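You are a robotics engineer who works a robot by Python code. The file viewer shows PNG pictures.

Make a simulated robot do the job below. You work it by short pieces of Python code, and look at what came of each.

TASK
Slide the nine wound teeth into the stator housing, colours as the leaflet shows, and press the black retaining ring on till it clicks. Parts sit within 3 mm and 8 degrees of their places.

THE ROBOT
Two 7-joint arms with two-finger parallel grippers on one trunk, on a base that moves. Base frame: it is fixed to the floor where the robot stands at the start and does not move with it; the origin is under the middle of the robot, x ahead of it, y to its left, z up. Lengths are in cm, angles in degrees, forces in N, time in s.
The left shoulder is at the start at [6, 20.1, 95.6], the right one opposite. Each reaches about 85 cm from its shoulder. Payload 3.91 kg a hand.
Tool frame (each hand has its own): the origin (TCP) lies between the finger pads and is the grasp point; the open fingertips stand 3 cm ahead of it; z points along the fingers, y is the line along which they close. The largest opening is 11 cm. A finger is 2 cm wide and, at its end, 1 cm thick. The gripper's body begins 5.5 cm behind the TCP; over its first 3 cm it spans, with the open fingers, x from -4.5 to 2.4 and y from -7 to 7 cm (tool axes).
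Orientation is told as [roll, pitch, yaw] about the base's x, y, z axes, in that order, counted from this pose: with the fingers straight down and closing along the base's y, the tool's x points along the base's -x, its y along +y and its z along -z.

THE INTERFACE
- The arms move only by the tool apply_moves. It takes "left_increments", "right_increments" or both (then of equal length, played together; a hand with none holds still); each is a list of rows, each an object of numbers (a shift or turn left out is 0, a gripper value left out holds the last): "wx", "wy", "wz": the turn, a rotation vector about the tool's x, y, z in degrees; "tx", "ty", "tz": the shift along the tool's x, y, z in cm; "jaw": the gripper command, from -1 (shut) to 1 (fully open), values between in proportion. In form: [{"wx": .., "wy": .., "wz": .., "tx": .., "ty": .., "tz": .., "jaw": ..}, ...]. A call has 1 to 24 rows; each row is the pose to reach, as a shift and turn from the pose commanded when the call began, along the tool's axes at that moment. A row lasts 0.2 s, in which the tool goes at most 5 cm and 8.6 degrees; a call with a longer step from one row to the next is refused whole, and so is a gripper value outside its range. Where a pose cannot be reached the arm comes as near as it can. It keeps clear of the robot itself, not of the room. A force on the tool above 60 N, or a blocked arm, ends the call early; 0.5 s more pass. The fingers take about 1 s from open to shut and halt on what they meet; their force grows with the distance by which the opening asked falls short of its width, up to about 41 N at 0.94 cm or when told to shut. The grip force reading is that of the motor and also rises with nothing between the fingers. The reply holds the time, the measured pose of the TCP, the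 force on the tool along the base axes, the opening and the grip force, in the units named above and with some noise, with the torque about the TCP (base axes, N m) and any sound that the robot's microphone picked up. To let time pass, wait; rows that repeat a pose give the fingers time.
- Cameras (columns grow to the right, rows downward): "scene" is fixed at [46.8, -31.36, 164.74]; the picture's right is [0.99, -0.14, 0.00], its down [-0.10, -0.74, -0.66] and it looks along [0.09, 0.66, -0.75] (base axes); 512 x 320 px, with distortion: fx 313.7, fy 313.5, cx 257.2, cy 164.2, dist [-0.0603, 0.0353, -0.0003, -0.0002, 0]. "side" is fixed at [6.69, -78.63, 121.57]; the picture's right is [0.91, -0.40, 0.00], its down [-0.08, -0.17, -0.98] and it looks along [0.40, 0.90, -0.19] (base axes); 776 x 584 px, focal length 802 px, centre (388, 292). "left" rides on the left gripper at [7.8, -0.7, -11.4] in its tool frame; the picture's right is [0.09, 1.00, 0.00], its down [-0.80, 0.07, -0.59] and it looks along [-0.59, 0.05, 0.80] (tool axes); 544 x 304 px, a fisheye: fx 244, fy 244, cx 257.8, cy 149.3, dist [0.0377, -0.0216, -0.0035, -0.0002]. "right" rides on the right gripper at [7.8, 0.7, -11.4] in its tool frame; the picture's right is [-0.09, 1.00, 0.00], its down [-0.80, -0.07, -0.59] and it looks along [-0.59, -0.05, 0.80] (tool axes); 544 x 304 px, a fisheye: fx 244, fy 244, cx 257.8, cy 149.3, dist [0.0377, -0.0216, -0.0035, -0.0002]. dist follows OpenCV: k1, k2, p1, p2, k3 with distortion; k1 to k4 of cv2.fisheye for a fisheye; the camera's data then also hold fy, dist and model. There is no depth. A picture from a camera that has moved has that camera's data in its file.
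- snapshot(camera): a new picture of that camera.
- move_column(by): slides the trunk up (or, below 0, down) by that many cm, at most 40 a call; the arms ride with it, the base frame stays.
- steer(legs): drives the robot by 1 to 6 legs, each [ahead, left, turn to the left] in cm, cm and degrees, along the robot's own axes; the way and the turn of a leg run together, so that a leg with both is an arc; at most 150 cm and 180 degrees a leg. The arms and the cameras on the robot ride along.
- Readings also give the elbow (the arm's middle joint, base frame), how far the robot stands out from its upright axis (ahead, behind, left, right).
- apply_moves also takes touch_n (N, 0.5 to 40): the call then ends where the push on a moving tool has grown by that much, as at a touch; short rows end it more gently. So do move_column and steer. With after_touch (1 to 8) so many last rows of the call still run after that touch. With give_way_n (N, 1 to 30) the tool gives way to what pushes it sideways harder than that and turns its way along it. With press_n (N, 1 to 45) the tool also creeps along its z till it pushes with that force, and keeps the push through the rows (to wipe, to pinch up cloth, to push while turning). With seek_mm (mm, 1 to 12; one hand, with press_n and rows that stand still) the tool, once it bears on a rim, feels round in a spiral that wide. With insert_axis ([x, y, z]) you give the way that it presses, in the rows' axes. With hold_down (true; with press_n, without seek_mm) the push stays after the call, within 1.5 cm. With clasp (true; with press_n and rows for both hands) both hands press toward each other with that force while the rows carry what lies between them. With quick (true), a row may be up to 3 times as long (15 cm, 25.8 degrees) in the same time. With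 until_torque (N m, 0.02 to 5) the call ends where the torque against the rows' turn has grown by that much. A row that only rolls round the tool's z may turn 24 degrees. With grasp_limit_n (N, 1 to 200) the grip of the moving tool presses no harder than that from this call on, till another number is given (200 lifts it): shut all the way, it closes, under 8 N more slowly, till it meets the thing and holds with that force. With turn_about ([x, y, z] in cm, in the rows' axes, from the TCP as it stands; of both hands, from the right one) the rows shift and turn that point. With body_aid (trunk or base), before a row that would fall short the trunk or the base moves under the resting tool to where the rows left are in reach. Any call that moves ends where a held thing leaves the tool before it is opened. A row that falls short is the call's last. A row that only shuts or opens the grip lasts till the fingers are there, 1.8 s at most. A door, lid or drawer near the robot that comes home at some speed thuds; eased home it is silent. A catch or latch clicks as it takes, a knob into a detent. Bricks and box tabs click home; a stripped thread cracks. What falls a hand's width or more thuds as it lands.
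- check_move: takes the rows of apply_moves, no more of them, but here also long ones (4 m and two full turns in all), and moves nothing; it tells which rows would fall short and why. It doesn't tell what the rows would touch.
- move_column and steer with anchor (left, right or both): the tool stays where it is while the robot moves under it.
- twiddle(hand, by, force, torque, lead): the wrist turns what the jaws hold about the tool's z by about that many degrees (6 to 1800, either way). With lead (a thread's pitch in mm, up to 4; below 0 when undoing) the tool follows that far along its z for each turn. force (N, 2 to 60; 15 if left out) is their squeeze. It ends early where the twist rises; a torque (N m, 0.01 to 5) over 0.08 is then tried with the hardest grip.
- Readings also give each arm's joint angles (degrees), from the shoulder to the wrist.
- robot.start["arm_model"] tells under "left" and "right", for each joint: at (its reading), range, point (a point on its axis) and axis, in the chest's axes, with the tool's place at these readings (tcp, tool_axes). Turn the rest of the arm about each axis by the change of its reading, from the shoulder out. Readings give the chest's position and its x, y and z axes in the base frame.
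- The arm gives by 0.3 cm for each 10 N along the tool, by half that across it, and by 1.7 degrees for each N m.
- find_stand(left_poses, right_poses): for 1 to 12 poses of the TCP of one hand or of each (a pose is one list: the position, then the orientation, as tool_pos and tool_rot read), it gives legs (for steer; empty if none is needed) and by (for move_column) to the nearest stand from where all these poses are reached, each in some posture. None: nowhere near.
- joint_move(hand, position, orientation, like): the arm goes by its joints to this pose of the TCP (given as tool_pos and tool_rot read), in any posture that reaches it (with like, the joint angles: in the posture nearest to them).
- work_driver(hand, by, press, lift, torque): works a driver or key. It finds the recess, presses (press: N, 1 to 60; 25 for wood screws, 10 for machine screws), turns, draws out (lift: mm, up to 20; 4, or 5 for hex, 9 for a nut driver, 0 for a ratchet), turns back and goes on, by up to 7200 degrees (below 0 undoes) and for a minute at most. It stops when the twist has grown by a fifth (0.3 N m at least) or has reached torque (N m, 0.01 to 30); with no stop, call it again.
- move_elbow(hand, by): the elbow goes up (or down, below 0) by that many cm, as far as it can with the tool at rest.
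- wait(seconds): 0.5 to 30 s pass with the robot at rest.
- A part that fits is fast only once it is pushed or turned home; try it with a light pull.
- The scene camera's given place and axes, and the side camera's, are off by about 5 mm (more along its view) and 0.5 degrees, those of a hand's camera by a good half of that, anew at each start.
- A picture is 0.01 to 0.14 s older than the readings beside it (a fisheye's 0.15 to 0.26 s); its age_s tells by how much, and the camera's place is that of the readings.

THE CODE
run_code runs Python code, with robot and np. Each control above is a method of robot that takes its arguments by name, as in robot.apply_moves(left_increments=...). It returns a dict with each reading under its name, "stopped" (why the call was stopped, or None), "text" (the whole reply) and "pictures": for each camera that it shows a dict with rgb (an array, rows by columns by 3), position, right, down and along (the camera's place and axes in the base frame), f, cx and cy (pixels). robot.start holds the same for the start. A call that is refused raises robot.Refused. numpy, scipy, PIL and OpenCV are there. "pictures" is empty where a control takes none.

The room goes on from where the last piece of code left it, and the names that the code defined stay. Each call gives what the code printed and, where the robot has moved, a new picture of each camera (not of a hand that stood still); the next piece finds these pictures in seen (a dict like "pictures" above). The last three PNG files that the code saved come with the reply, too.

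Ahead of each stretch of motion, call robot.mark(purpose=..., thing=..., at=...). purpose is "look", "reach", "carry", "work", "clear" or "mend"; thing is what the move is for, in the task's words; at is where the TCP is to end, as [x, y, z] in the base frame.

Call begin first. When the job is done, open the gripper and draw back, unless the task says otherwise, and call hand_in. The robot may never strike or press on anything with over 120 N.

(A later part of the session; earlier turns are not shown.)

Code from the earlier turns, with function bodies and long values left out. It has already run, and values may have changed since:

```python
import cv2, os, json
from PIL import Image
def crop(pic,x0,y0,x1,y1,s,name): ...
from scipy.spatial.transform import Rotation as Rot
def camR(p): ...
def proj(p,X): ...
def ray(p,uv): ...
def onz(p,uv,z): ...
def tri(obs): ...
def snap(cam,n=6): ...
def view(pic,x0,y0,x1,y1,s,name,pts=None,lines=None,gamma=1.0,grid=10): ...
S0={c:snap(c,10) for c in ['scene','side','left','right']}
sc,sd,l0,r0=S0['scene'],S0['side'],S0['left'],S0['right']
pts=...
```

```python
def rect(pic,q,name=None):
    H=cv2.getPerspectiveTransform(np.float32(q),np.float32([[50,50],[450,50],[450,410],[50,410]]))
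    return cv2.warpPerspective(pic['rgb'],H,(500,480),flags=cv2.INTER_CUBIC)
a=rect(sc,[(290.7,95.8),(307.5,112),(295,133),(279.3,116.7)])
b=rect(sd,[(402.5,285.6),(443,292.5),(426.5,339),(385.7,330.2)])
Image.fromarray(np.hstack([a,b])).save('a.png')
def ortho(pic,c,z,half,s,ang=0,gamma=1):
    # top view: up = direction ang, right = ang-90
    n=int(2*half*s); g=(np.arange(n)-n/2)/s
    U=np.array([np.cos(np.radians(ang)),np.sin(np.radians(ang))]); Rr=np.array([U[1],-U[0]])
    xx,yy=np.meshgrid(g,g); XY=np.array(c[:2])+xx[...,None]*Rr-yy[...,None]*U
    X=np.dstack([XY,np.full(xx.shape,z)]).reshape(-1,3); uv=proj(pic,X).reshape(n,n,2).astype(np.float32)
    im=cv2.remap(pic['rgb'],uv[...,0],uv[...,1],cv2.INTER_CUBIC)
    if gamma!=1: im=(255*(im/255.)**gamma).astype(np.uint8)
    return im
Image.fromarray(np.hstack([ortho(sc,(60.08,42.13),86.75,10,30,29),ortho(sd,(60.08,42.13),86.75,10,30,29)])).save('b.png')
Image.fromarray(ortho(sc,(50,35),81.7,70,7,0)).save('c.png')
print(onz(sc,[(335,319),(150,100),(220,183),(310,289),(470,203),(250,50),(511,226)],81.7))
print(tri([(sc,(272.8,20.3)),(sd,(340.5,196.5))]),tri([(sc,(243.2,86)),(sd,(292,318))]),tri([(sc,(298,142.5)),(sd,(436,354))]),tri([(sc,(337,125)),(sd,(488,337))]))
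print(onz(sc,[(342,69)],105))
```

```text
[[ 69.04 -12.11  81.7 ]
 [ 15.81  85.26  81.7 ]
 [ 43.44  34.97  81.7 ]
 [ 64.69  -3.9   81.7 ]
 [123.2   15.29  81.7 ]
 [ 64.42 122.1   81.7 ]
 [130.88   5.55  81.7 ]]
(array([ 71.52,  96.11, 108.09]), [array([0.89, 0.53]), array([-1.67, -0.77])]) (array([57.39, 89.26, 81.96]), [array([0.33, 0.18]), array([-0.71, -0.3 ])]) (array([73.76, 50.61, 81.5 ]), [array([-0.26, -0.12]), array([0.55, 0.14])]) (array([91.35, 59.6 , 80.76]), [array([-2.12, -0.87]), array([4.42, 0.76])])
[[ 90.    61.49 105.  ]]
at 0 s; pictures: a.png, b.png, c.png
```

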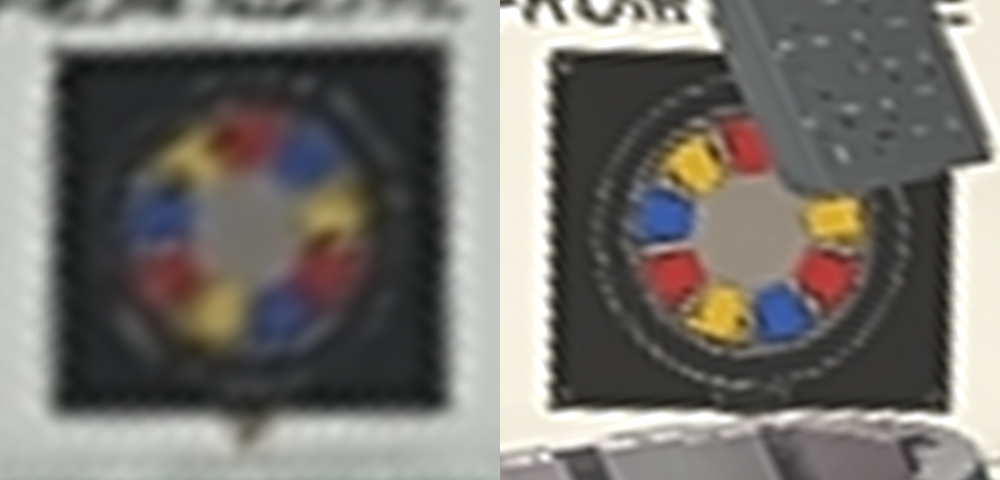

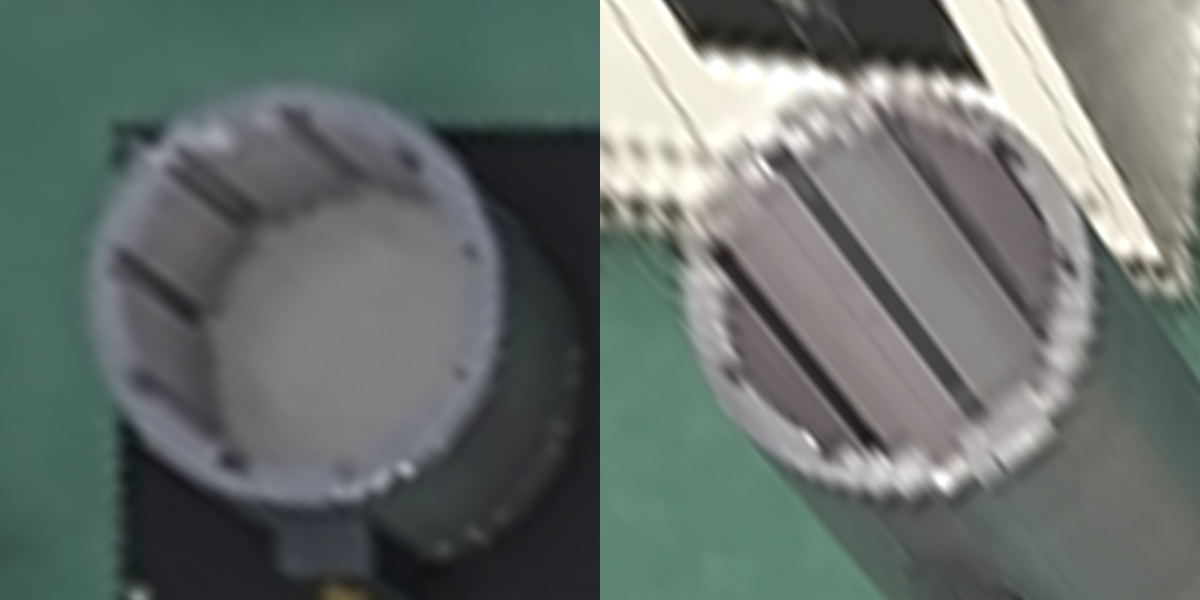

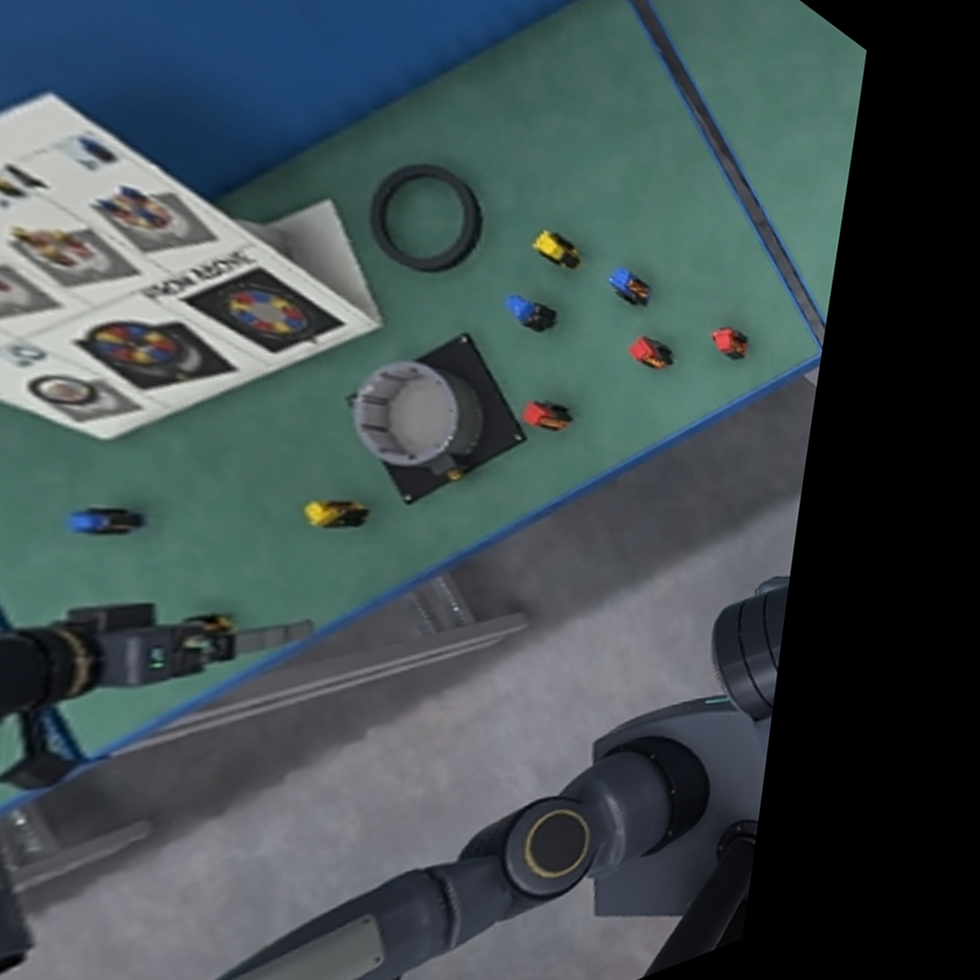

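```python
TH=28.65
def uv2xy(u,v):
    c,s=np.cos(np.radians(TH)),np.sin(np.radians(TH)); return np.array([u*c-v*s,u*s+v*c])
def xy2uv(p):
    c,s=np.cos(np.radians(TH)),np.sin(np.radians(TH)); return np.array([p[0]*c+p[1]*s,-p[0]*s+p[1]*c])
r=robot.snapshot(camera='right'); print(r.keys()); print(r['text'])
print(robot.find_stand(left_poses=[[46.8,53.9,89,0,0,29],[30.9,73.7,89,0,0,29],[45.7,85,89,0,0,29],[60,42,89,0,0,29]],right_poses=[[60,42,89,0,0,29],[70,0,89,0,0,29],[83,24,89,0,0,29],[82.3,39.7,86,0,0,119]])['text'])
view(sc,0,150,260,320,4,'a.png',gamma=.6,grid=20)
view(sd,0,350,776,584,1.8,'b.png',gamma=.7,grid=50)
```

```text
dict_keys(['stopped', 'text', 'taken', 'pictures'])
taken
legs: [[22.5, 30.0, 0.0], [0.0, 0.0, 30.0]]
by: 0.0
at 0 s; pictures: scene, side, a.png, b.png
```

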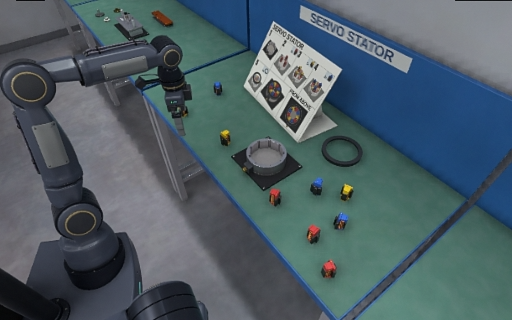

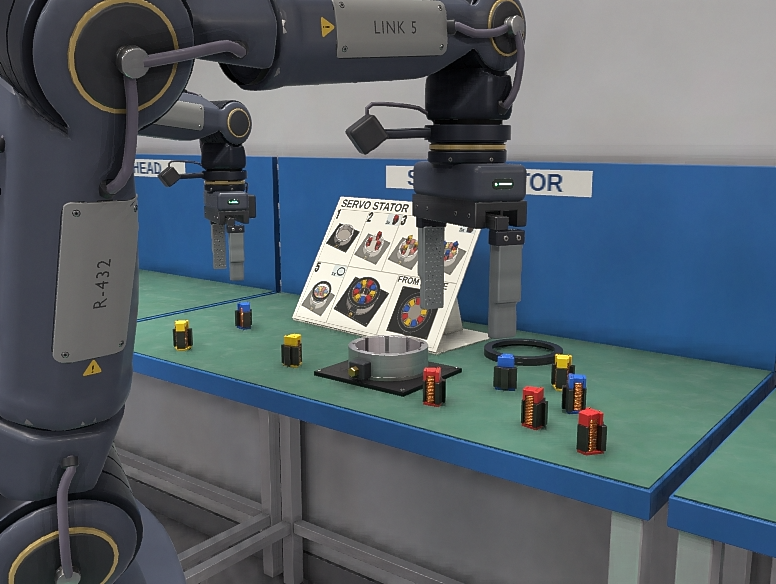

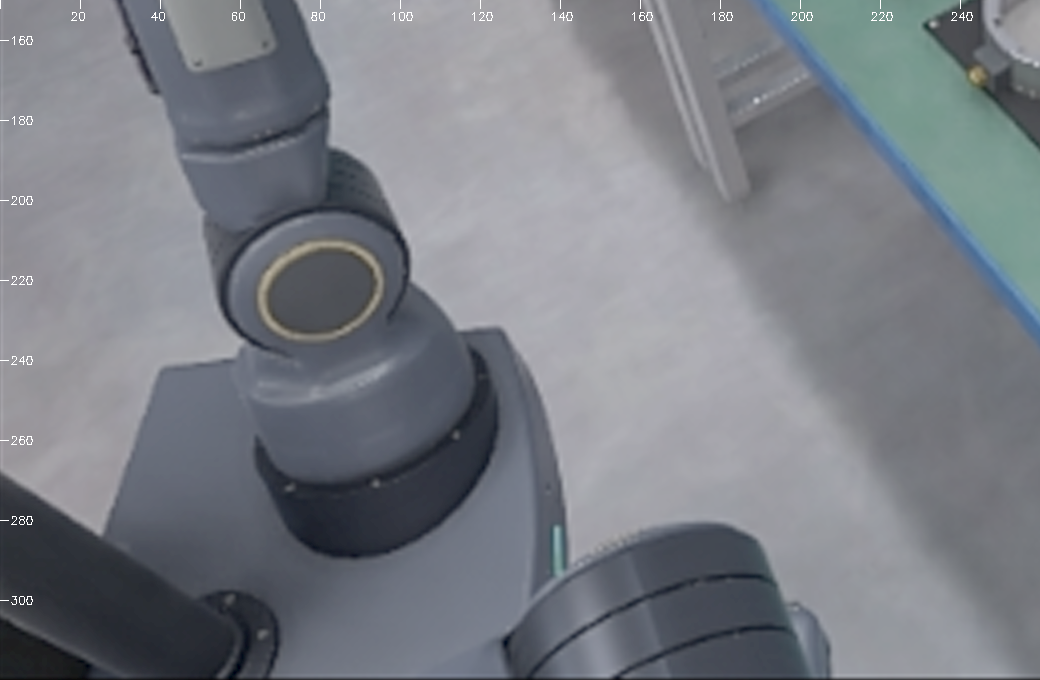

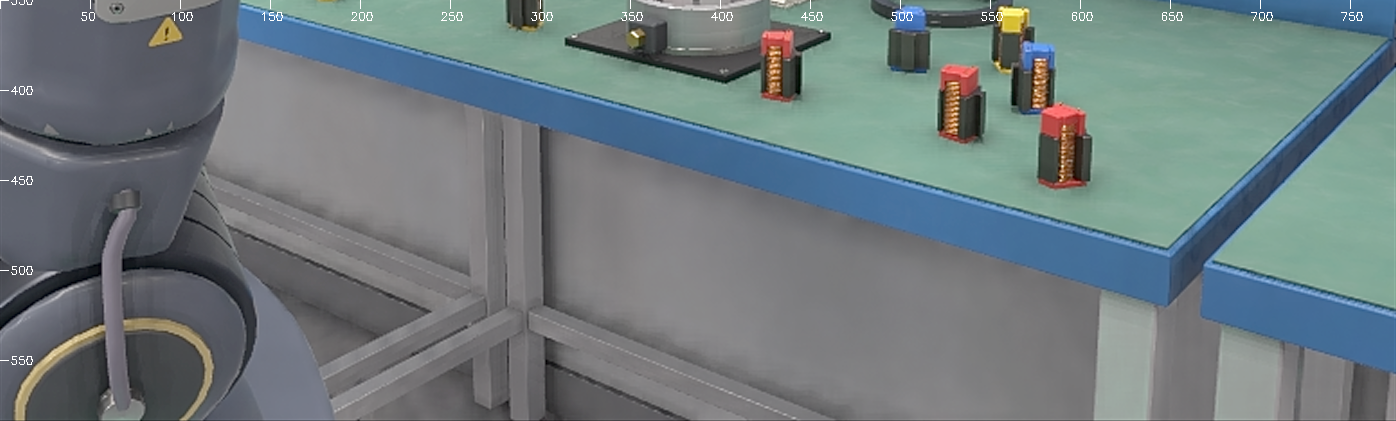

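```python
goal=uv2xy(29,8); d=goal-np.array([-0.12,-0.06]); dth=TH+0.3
a=np.radians(-0.3+dth/2); c,s=np.cos(a),np.sin(a)
k=np.sinc(np.radians(dth/2)/np.pi)
leg=[(c*d[0]+s*d[1])/k,(-s*d[0]+c*d[1])/k,dth]; print(goal,leg)
at=uv2xy(29+39.4,8-21)
robot.mark(purpose='reach',thing='red wound tooth',at=[float(at[0]),float(at[1]),109.5])
r=robot.steer(legs=[[float(x) for x in leg]]); print(r['text'])
```

```text
[21.61 20.92] [np.float64(26.491734644782948), np.float64(15.184622350966027), 28.95]
time: 2.1
left_tool_pos: [28.98, 77.75, 103.54]
left_tool_rot: [0.0, 0.0, 28.7]
left_wrist_force: [-0.7, -0.5, 0.3]
left_wrist_torque: [0.01, -0.05, -0.02]
left_opening: 10.99
left_grip_force: 0.1
left_joint angles: [28.4, 1.0, 0.4, 85.5, -17.7, 84.1, -27.6]
left_elbow: [11.72, 51.98, 127.4]
right_tool_pos: [65.64, 20.98, 109.42]
right_tool_rot: [0.0, 0.0, 28.5]
right_wrist_force: [-0.4, 0.4, 0.4]
right_wrist_torque: [0.0, -0.01, 0.02]
right_opening: 10.99
right_grip_force: 0.0
right_joint angles: [-6.7, 6.3, 13.1, 85.6, -20.4, 95.0, 19.3]
right_elbow: [44.67, -2.11, 127.31]
trunk travel left (down, up): [-40.0, 19.0]
robot x, y, heading: [20.88, 20.63, 28.8]
stands out: [43.9, 28.7, 53.3, 38.5]
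chest position: [21.23, 20.76, 95.47]
chest axes: [[0.878, 0.4787, -0.0004], [-0.4787, 0.878, 0.0002], [0.0005, 0.0, 1.0]]
at 2 s; pictures: scene, right, left, side
```

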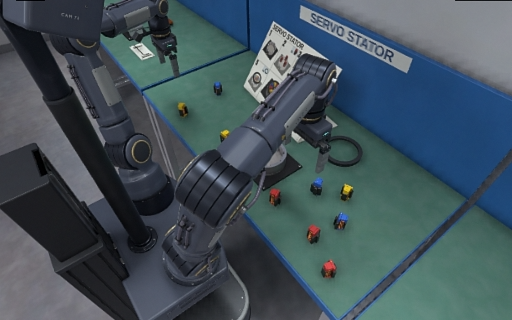

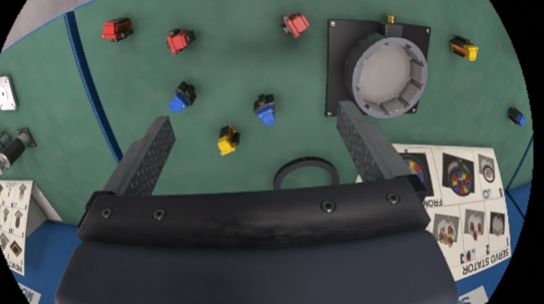

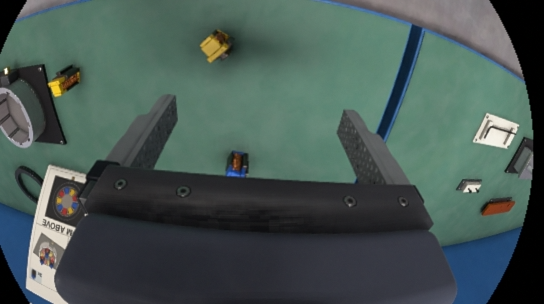

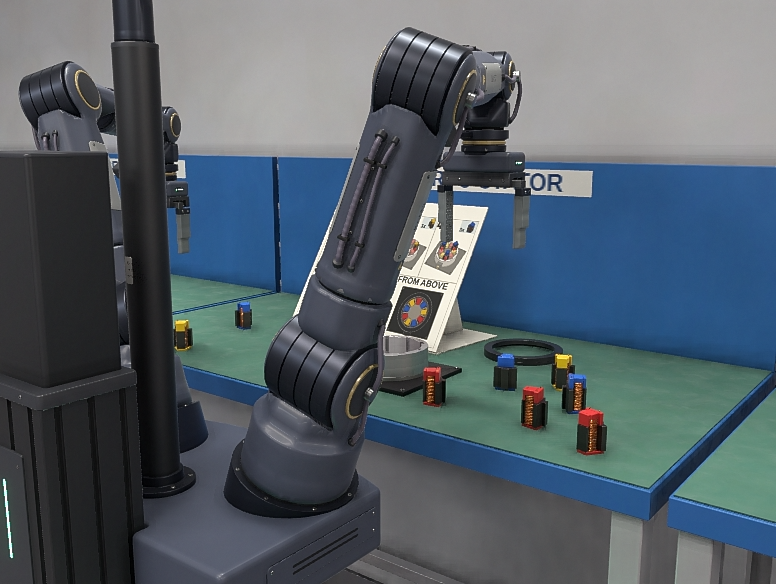

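```python
last=r
S1={c:snap(c,10) for c in ['scene','side','left','right']}
ps=[robot.snapshot(camera='right')['pictures']['right'] for i in range(5)]
for p in ps: print(np.round(p['position'],3).tolist(),np.round(p['right'],4).tolist(),p['age_s'])
view(S1['right'],320,5,440,125,9,'a.png',gamma=.8)
view(S1['right'],90,5,320,165,6,'b.png',gamma=.8)
view(S1['left'],180,15,260,185,7,'c.png',gamma=.8)
print({k:v for k,v in r.items() if k not in('text','pictures')})
```

```text
[58.62, 18.0, 120.84] [-0.3988, 0.9171, -0.0004] 0.207
[58.62, 18.0, 120.84] [-0.3988, 0.9171, -0.0004] 0.207
[58.62, 18.0, 120.84] [-0.3988, 0.9171, -0.0004] 0.207
[58.62, 18.0, 120.84] [-0.3988, 0.9171, -0.0004] 0.207
[58.62, 18.0, 120.84] [-0.3988, 0.9171, -0.0004] 0.207
{'stopped': None, 'time': 2.1, 'left_tool_pos': [28.98, 77.75, 103.54], 'left_tool_rot': [0.0, 0.0, 28.7], 'left_wrist_force': [-0.7, -0.5, 0.3], 'left_wrist_torque': [0.01, -0.05, -0.02], 'left_opening': 10.99, 'left_grip_force': 0.1, 'left_joint angles': [28.4, 1.0, 0.4, 85.5, -17.7, 84.1, -27.6], 'left_elbow': [11.72, 51.98, 127.4], 'right_tool_pos': [65.64, 20.98, 109.42], 'right_tool_rot': [0.0, 0.0, 28.5], 'right_wrist_force': [-0.4, 0.4, 0.4], 'right_wrist_torque': [0.0, -0.01, 0.02], 'right_opening': 10.99, 'right_grip_force': 0.0, 'right_joint angles': [-6.7, 6.3, 13.1, 85.6, -20.4, 95.0, 19.3], 'right_elbow': [44.67, -2.11, 127.31], 'trunk travel left (down, up)': [-40.0, 19.0], 'robot x, y, heading': [20.88, 20.63, 28.8], 'stands out': [43.9, 28.7, 53.3, 38.5], 'chest position': [21.23, 20.76, 95.47], 'chest axes': [[0.878, 0.4787, -0.0004], [-0.4787, 0.878, 0.0002], [0.0005, 0.0, 1.0]]}
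at 2 s; pictures: a.png, b.png, c.png
```

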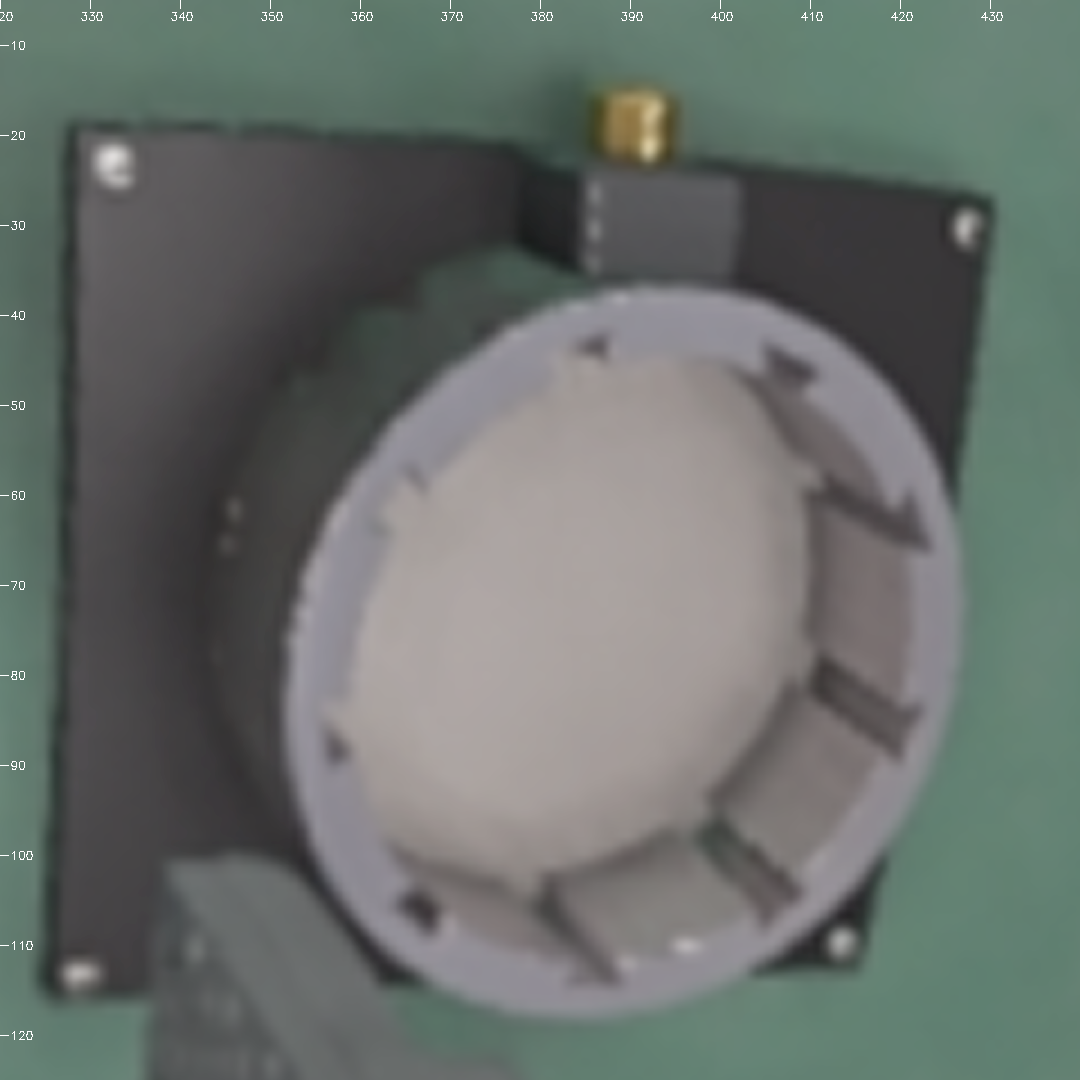

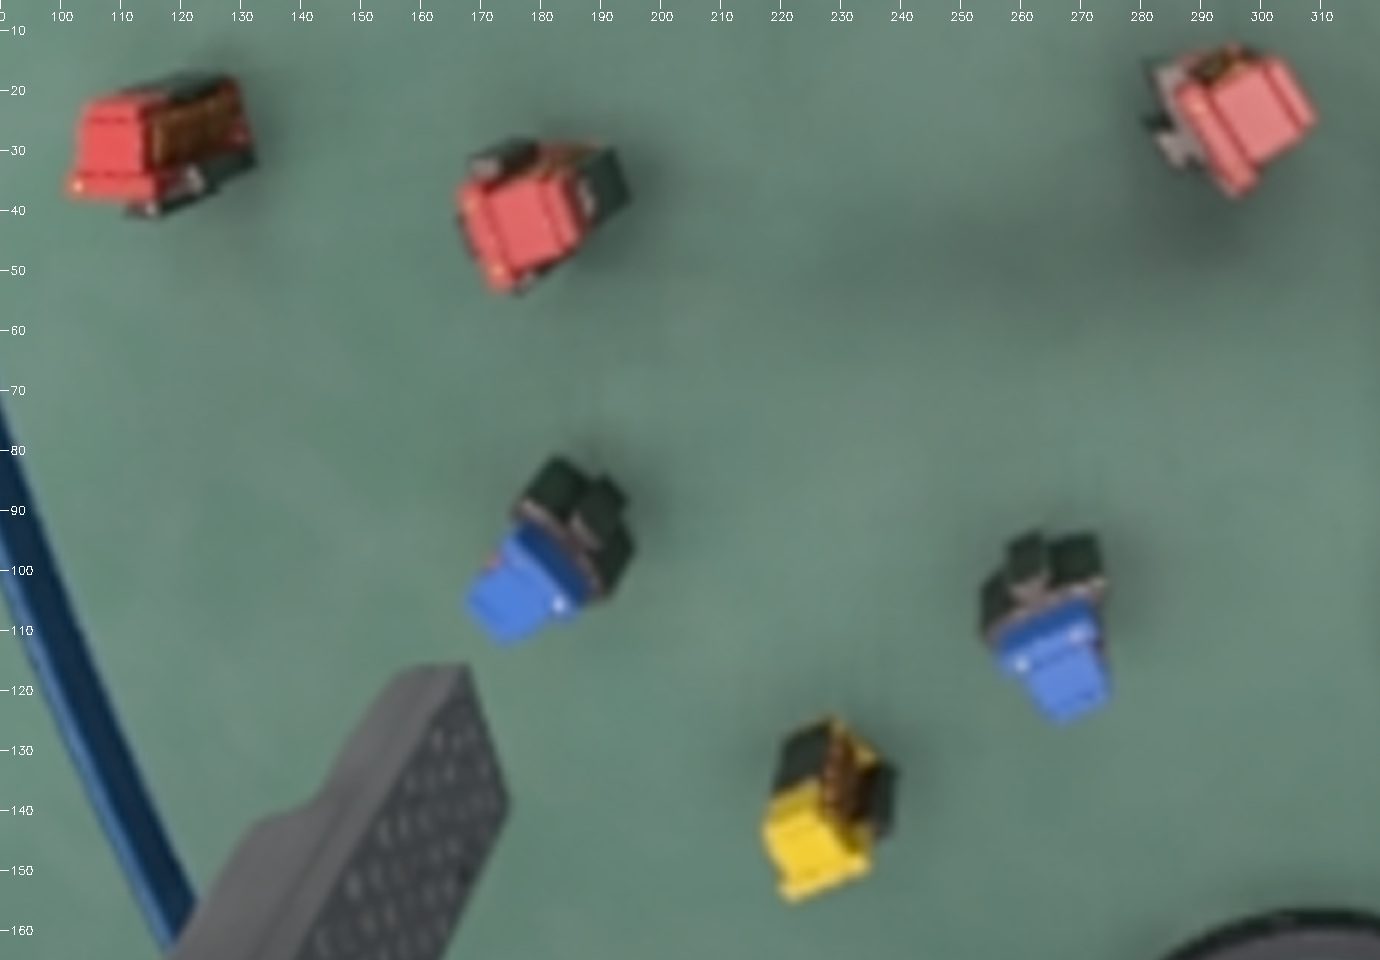

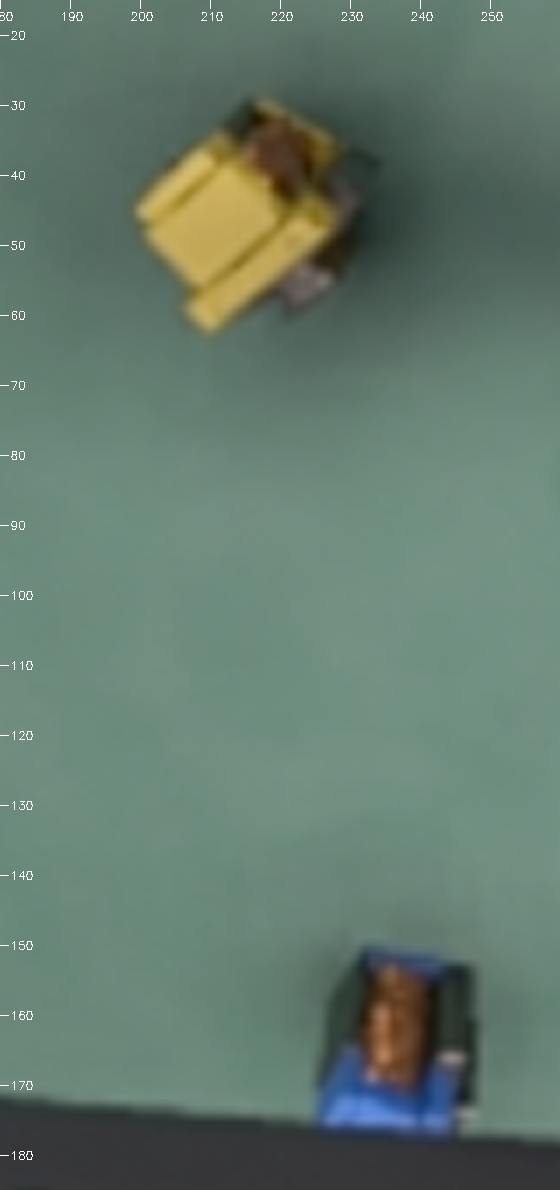

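```python
r1,l1=S1['right'],S1['left']
for k,uv in {'screwN':(332.7,23.3),'screwL':(427.4,30.3),'screwR':(329,113.2)}.items():
    print(k,tri([(sc,pts[k][0]),(sd,pts[k][1]),(r1,uv)]),onz(r1,uv,82.7))
T0={'red1':(r1,(298.5,24)),'red2':(r1,(176.5,42.5)),'red3':(r1,(108,30)),'blue2':(r1,(176,104)),'blue1':(r1,(266.5,116)),'yel1':(r1,(225,146)),'yel2':(l0,(301.5,153)),'yel3':(l1,(213,48)),'blue3':(l0,(458,159))}
ims=[]
for k,(p,uv) in T0.items():
    c=onz(p,uv,87.0)[0]; print(k,c)
    im=ortho(p,c,87.0,3.5,55,0,.8).copy()
    for i in range(-3,4):
        for j in range(-3,4): cv2.circle(im,(192+55*i,192+55*j),1,(255,255,255),-1)
    cv2.putText(im,k,(5,15),0,.5,(255,255,255)); ims.append(im)
Image.fromarray(np.vstack([np.hstack(ims[i:i+3]) for i in (0,3,6)])).save('a.png')
im=ortho(r1,(60.08,42.13),86.75,9,60,TH).copy()
for i in range(-8,9):
    for j in range(-8,9): cv2.circle(im,(540+60*i,540+60*j),1,(255,255,0),-1)
Image.fromarray(im).save('b.png')
```

```text
screwN (array([57.58, 30.36, 82.66]), [array([ 0.37, -0.06]), array([1.83, 0.46]), array([ 1.99, -1.57])]) [[57.95 30.19 82.7 ]]
screwL (array([49.12, 46.14, 82.51]), [array([ 0.32, -0.16]), array([0.8 , 0.74]), array([ 1.04, -0.79])]) [[49.42 45.89 82.7 ]]
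screwR (array([71.41, 37.98, 82.67]), [array([ 0.59, -0.02]), array([ 2.18, -0.28]), array([ 2.34, -2.13])]) [[71.97 37.8  82.7 ]]
red1 [60.32 24.66 87.  ]
red2 [69.07 10.1  87.  ]
red3 [70.29 -1.14 87.  ]
blue2 [78.6  12.59 87.  ]
blue1 [75.07 26.63 87.  ]
yel1 [83.21 22.53 87.  ]
yel2 [46.83 53.87 87.  ]
yel3 [30.43 72.57 87.  ]
blue3 [45.68 85.07 87.  ]
at 2 s; pictures: a.png, b.png
```

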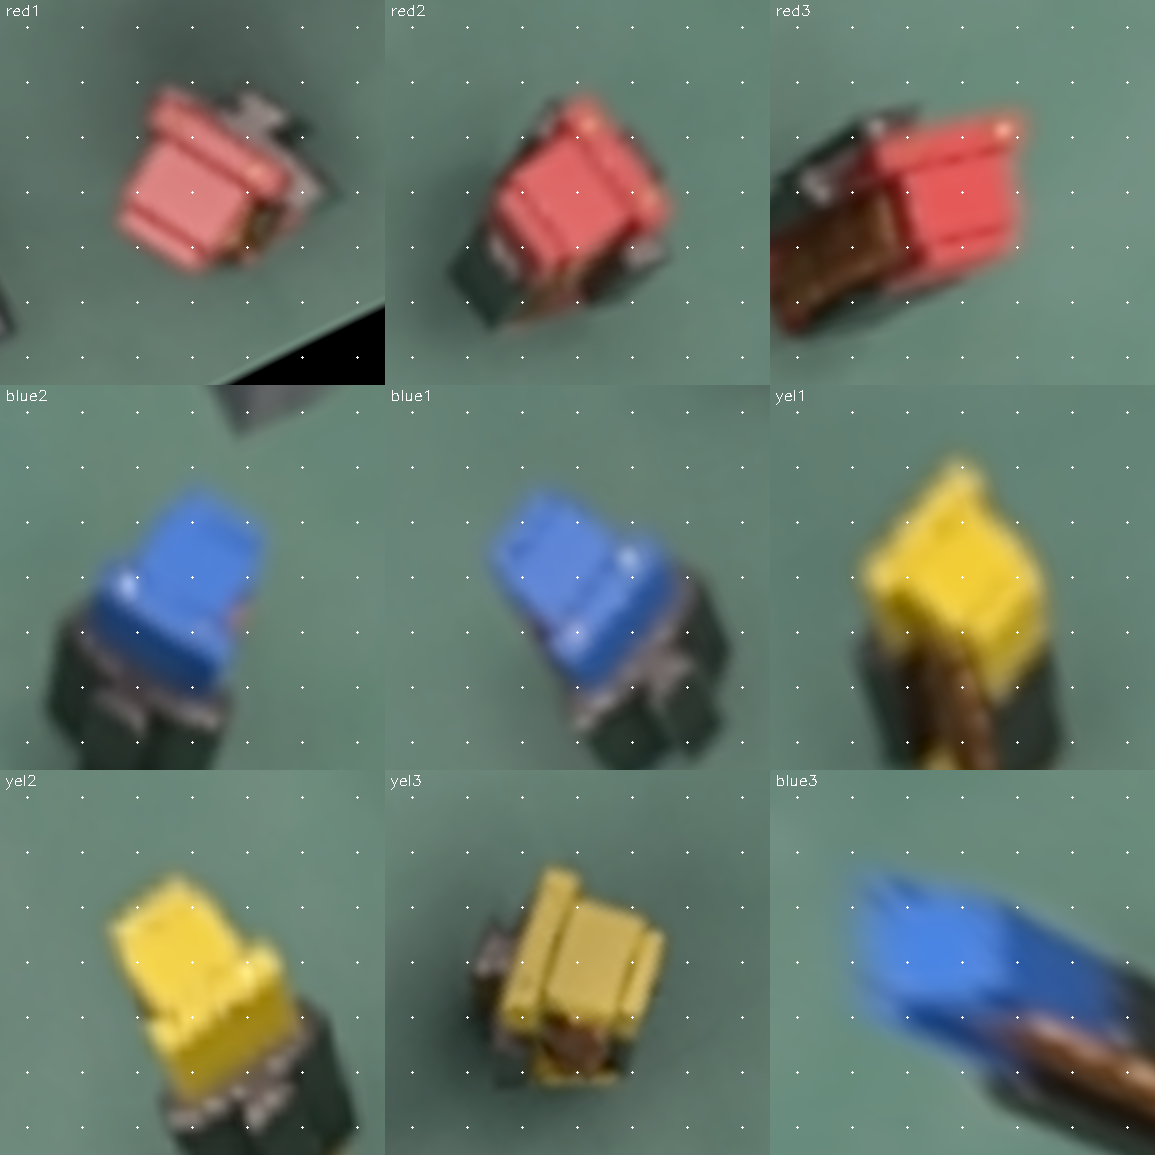

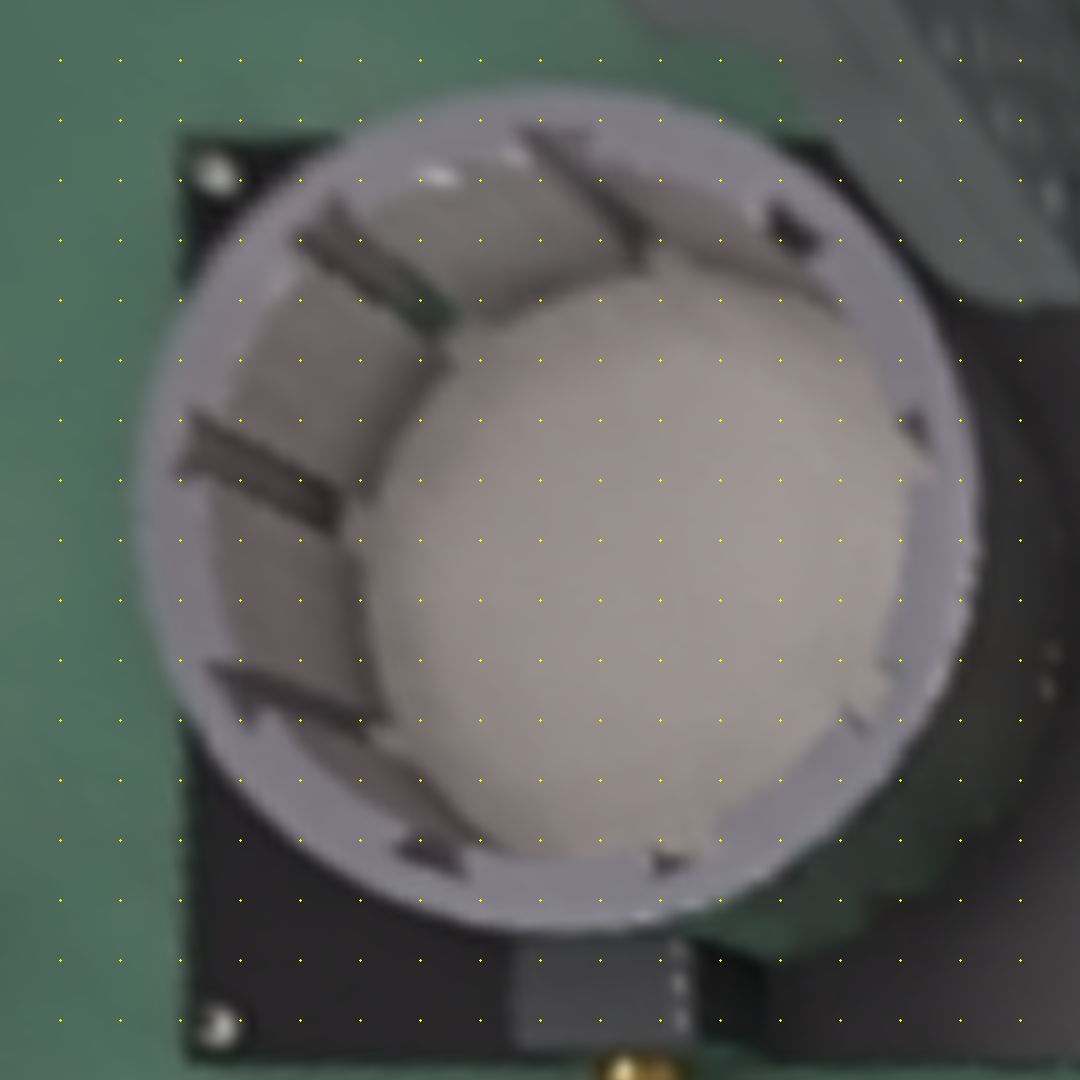

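```python
import time,shutil,sys
print(shutil.which('gcc'), os.cpu_count())
D0=np.diag([-1.,1,-1])
def rpy2R(r): return Rot.from_euler('xyz',r,degrees=True).as_matrix()@D0
def R2rpy(R): return Rot.from_matrix(R@D0).as_euler('xyz',degrees=True)
def meas(r,h): return np.array(r[h+'_tool_pos'],float),rpy2R(r[h+'_tool_rot'])
for rr,S in ((robot.start,S0),(last,S1)):
    for h in ('left','right'):
        p,R=meas(rr,h); print(h,np.round(R.T@(S[h]['position']-p),3).tolist(),np.round(camR(S[h])@R,4).tolist(),S[h]['position'])
for h,n in (('right','a.png'),('left','b.png')):
    p,R=meas(last,h)
    q=np.array([[1,5.5,3],[-1,5.5,3],[1,-5.5,3],[-1,-5.5,3],[1,6.5,3],[1,-6.5,3],[1,5.5,0],[-1,5.5,0],[1,-5.5,0],[-1,-5.5,0]])
    uv=proj(S1[h],p+q@R.T)
    Image.fromarray(np.hstack([view(S1[h],120,85,190,175,9,None,pts=uv,gamma=.7),view(S1[h],325,85,395,175,9,None,pts=uv,gamma=.7)])).save(n)
```

```text
None 2
left [7.81, -0.66, -11.196] [[0.0884, 0.9961, -0.0007], [-0.8009, 0.0707, -0.5946], [-0.5922, 0.0531, 0.804]] [ 26.43  45.73 114.65]
right [7.81, 0.83, -11.37] [[-0.0889, 0.996, 0.0008], [-0.8014, -0.071, -0.5939], [-0.5915, -0.0534, 0.8046]] [ 31.6  -20.19 120.84]
left [7.893, -0.672, -11.33] [[0.0862, 0.9963, 0.0004], [-0.8005, 0.0695, -0.5954], [-0.5932, 0.051, 0.8035]] [ 22.38  73.37 114.87]
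right [7.591, 0.731, -11.42] [[-0.0872, 0.9962, 0.0004], [-0.8006, -0.0698, -0.5951], [-0.5928, -0.0522, 0.8036]] [ 58.62  18.   120.84]
at 2 s; pictures: a.png, b.png
```

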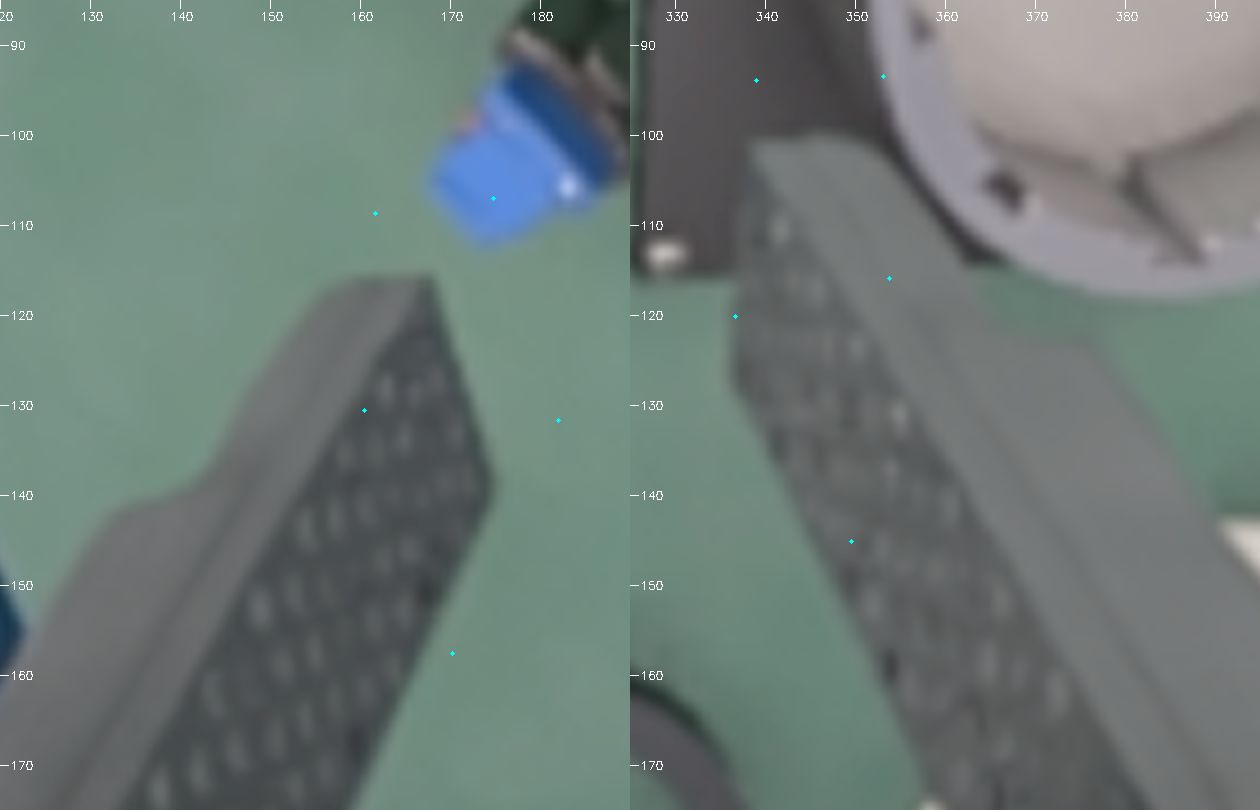

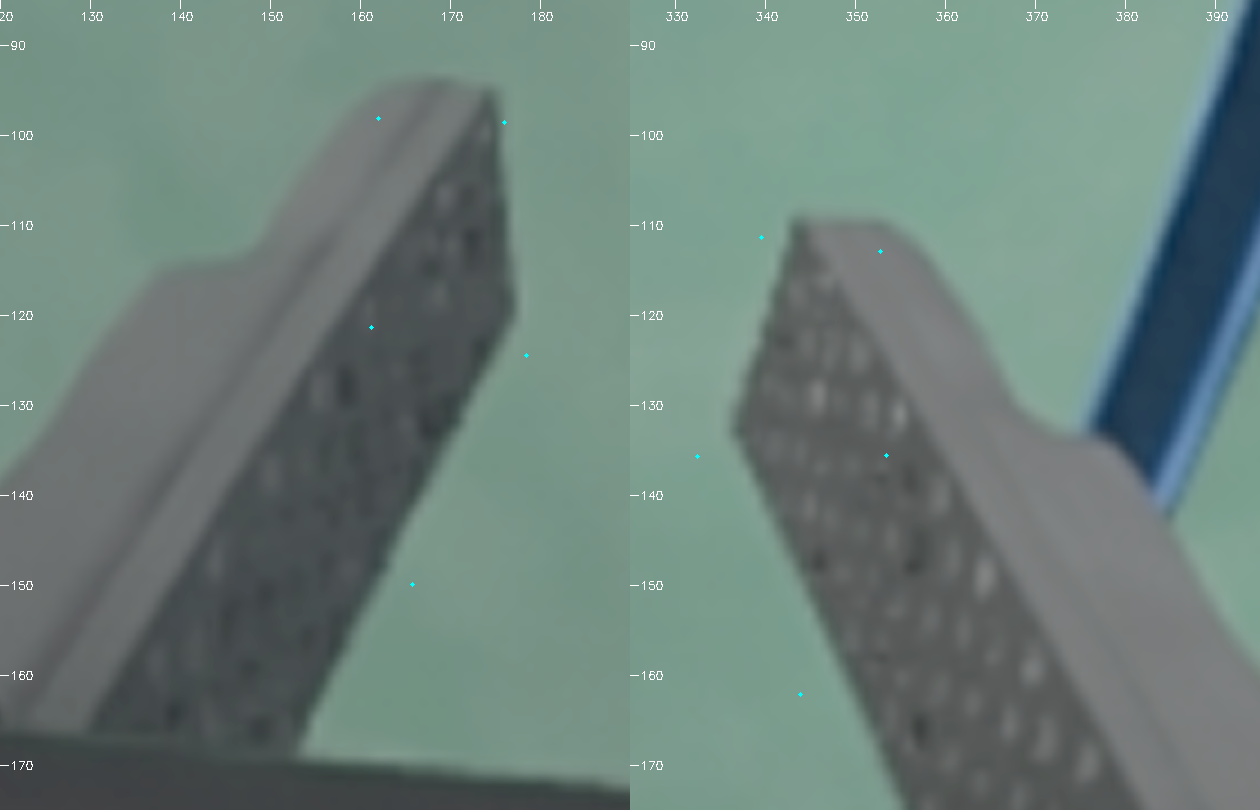

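```python
CMD={}
for h in ('left','right'):
    p,R=meas(last,h); 
    nomc=np.array([7.8,0.7 if h=='right' else -0.7,-11.4])
    p=(p+S1[h]['position']-R@nomc)/2
    CMD[h]=dict(p=p,R=rpy2R([0,0,28.6]),o=11.0)
LOG=[]
def jaw(o): return float(np.clip(o/5.5-1,-1,1))
def yawR(y): return rpy2R([0,0,y])
def mkrows(h,poses):
    c=CMD[h]; rows=[]
    for p,R,o in poses:
        t=c['R'].T@(np.array(p)-c['p']); w=Rot.from_matrix(c['R'].T@R).as_rotvec(degrees=True)
        row=dict(tx=t[0],ty=t[1],tz=t[2],wx=w[0],wy=w[1],wz=w[2])
        row={k:round(float(v),4) for k,v in row.items()}
        if o is not None: row['jaw']=jaw(o)
        rows.append(row)
    return rows
def brief(r,h):
    print('t',r['time'],h,'pos',r[h+'_tool_pos'],'rot',r[h+'_tool_rot'],'F',r[h+'_wrist_force'],'Tq',r[h+'_wrist_torque'],'open',r[h+'_opening'],'grip',r[h+'_grip_force'],'J',r[h+'_joint angles'],'stopped',r['stopped'])
    ex=[k for k in r if k not in robot.start and k!='text']
    if ex: print({k:r[k] for k in ex})
def run(poses,**kw):
    # poses: dict hand -> list of (p,R,o)
    global last
    args={h+'_increments':mkrows(h,ps) for h,ps in poses.items()}
    r=robot.apply_moves(**args,**kw); last=r
    for h,ps in poses.items():
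        if r['stopped'] is None and not any(k in kw for k in('press_n','give_way_n')):
            CMD[h]['p']=np.array(ps[-1][0],float); CMD[h]['R']=ps[-1][1]
        else:
            p,R=meas(r,h); CMD[h]['p']=p; CMD[h]['R']=R
        for q in ps:
            if q[2] is not None: CMD[h]['o']=q[2]
        brief(r,h); print('   meas-cmd',meas(r,h)[0]-CMD[h]['p'],Rot.from_matrix(meas(r,h)[1]@CMD[h]['R'].T).as_rotvec(degrees=True))
    LOG.append((r['text'],{h:(CMD[h]['p'].copy(),CMD[h]['R'].copy()) for h in CMD}))
    return r
def ease(n,a=0.25):
    # trapezoid velocity profile, returns s at rows 1..n
    t=np.linspace(0,1,1001); v=np.minimum(1,np.minimum(t/a,(1-t)/a)); s=np.cumsum(v); s=(s-s[0])/(s[-1]-s[0])
    return np.interp(np.arange(1,n+1)/n,t,s)
def curyaw(h): return R2rpy(CMD[h]['R'])[2]
def path(h,wps,dyaw=0,o=None,yspan=(0,1),ospan=(0,1),vmax=4.2,wmax=7.8,n=None,rad=4.0,Rend=None):
    # polyline with rounded corners, yaw turned by dyaw on the way
    c=CMD[h]; P=[c['p']]+[np.array(w,float) for w in wps]
    pts=[P[0]]
    for i in range(1,len(P)-1):
        a,b,d=P[i-1],P[i],P[i+1]; la,lb=np.linalg.norm(b-a),np.linalg.norm(d-b)
        ra=min(rad,la*0.5); rb=min(rad,lb*0.5); A=b+(a-b)/la*ra; B=b+(d-b)/lb*rb
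        for t in np.linspace(0,1,15): pts.append((1-t)**2*A+2*t*(1-t)*b+t*t*B)
    pts.append(P[-1]); pts=np.array(pts); L=np.r_[0,np.cumsum(np.linalg.norm(np.diff(pts,axis=0),axis=1))]
    y0=curyaw(h); tilt0=Rot.from_matrix(c['R']@yawR(y0).T).as_rotvec()
    tilt1=np.zeros(3) if Rend is None else Rot.from_matrix(Rend@yawR(y0+dyaw).T).as_rotvec()
    for N in ([n] if n else range(2,80)):
        s=ease(N); out=[]
        for si in s:
            p=np.array([np.interp(si*L[-1],L,pts[:,k]) for k in range(3)])
            fy=np.clip((si-yspan[0])/(yspan[1]-yspan[0]),0,1); fo=np.clip((si-ospan[0])/(ospan[1]-ospan[0]),0,1)
            out.append((p,Rot.from_rotvec(tilt0*(1-fy)+tilt1*fy).as_matrix()@yawR(y0+dyaw*fy),None if (o is None or fo<=0) else c['o']+(o-c['o'])*fo))
        pp=[(c['p'],c['R'],0)]+out
        dv=max(np.linalg.norm(pp[i+1][0]-pp[i][0]) for i in range(N)); dw=max(np.degrees(Rot.from_matrix(pp[i][1].T@pp[i+1][1]).magnitude()) for i in range(N))
        if dv<=vmax and dw<=wmax: break
    return out
def mark(purpose,thing,at): robot.mark(purpose=purpose,thing=thing,at=[round(float(x),2) for x in at])
def chk(h,ps): return robot.check_move(**{h+'_increments':mkrows(h,ps)})['text']
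V={}
def grab(name,h,n=6):
    q=snap(h,n); q['cmd']=(CMD[h]['p'].copy(),CMD[h]['R'].copy()); q['meas']=meas(last,h); q['open']=last[h+'_opening']; q['hand']=h; V[name]=q; return q
for h in ('left','right'):
    q=S1[h]; q['cmd']=(CMD[h]['p'].copy(),CMD[h]['R'].copy()); q['meas']=meas(last,h); q['open']=11.0; q['hand']=h; V[h[0]+'1']=q
    q=S0[h]; q['meas']=meas(robot.start,h); q['cmd']=q['meas']; q['open']=11.0; q['hand']=h; V[h[0]+'0']=q
tgt=[60.1,24.9,93.0]
ps=path('right',[tgt],dyaw=56-curyaw('right'),o=4.6,ospan=(0,.8)); print(len(ps),chk('right',ps))
mark('reach','red wound tooth',tgt)
r=run({'right':ps}); print(r['text'])
q=grab('r2','right')
view(q,190,20,340,170,8,'a.png',gamma=.8)
```

```text
6 every row is in reach
t 4.5 right pos [60.2, 24.91, 92.86] rot [0.0, 0.3, 55.7] F [-0.2, 0.0, -0.3] Tq [-0.01, -0.01, 0.03] open 4.57 grip 0.1 J [-6.9, 11.8, 14.8, 114.1, -24.1, 64.5, 6.8] stopped None
{"right joints allow a turn about the tool's z of": [170.0, -220.0]}
   meas-cmd [ 0.1   0.01 -0.14] [-0.25  0.17 -0.3 ]
time: 4.5
left_tool_pos: [29.13, 77.92, 103.44]
left_tool_rot: [0.0, 0.1, 28.7]
left_wrist_force: [0.3, 0.7, 0.0]
left_wrist_torque: [0.02, -0.04, -0.01]
left_opening: 10.99
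left_grip_force: 0.1
left_joint angles: [28.3, 1.2, 0.4, 85.3, -17.8, 84.1, -27.5]
left_elbow: [11.88, 52.09, 127.18]
right_tool_pos: [60.2, 24.91, 92.86]
right_tool_rot: [0.0, 0.3, 55.7]
right_wrist_force: [-0.2, 0.0, -0.3]
right_wrist_torque: [-0.01, -0.01, 0.03]
right_opening: 4.57
right_grip_force: 0.1
right_joint angles: [-6.9, 11.8, 14.8, 114.1, -24.1, 64.5, 6.8]
right_elbow: [47.3, 0.14, 127.05]
right joints allow a turn about the tool's z of: [170.0, -220.0]
trunk travel left (down, up): [-40.0, 19.0]
robot x, y, heading: [20.87, 20.62, 28.8]
stands out: [41.6, 28.7, 53.4, 37.8]
chest position: [21.21, 21.02, 95.6]
chest axes: [[0.8782, 0.4782, -0.0011], [-0.4782, 0.8782, -0.0005], [0.0008, 0.001, 1.0]]
at 4 s; pictures: scene, right, side, a.png
```

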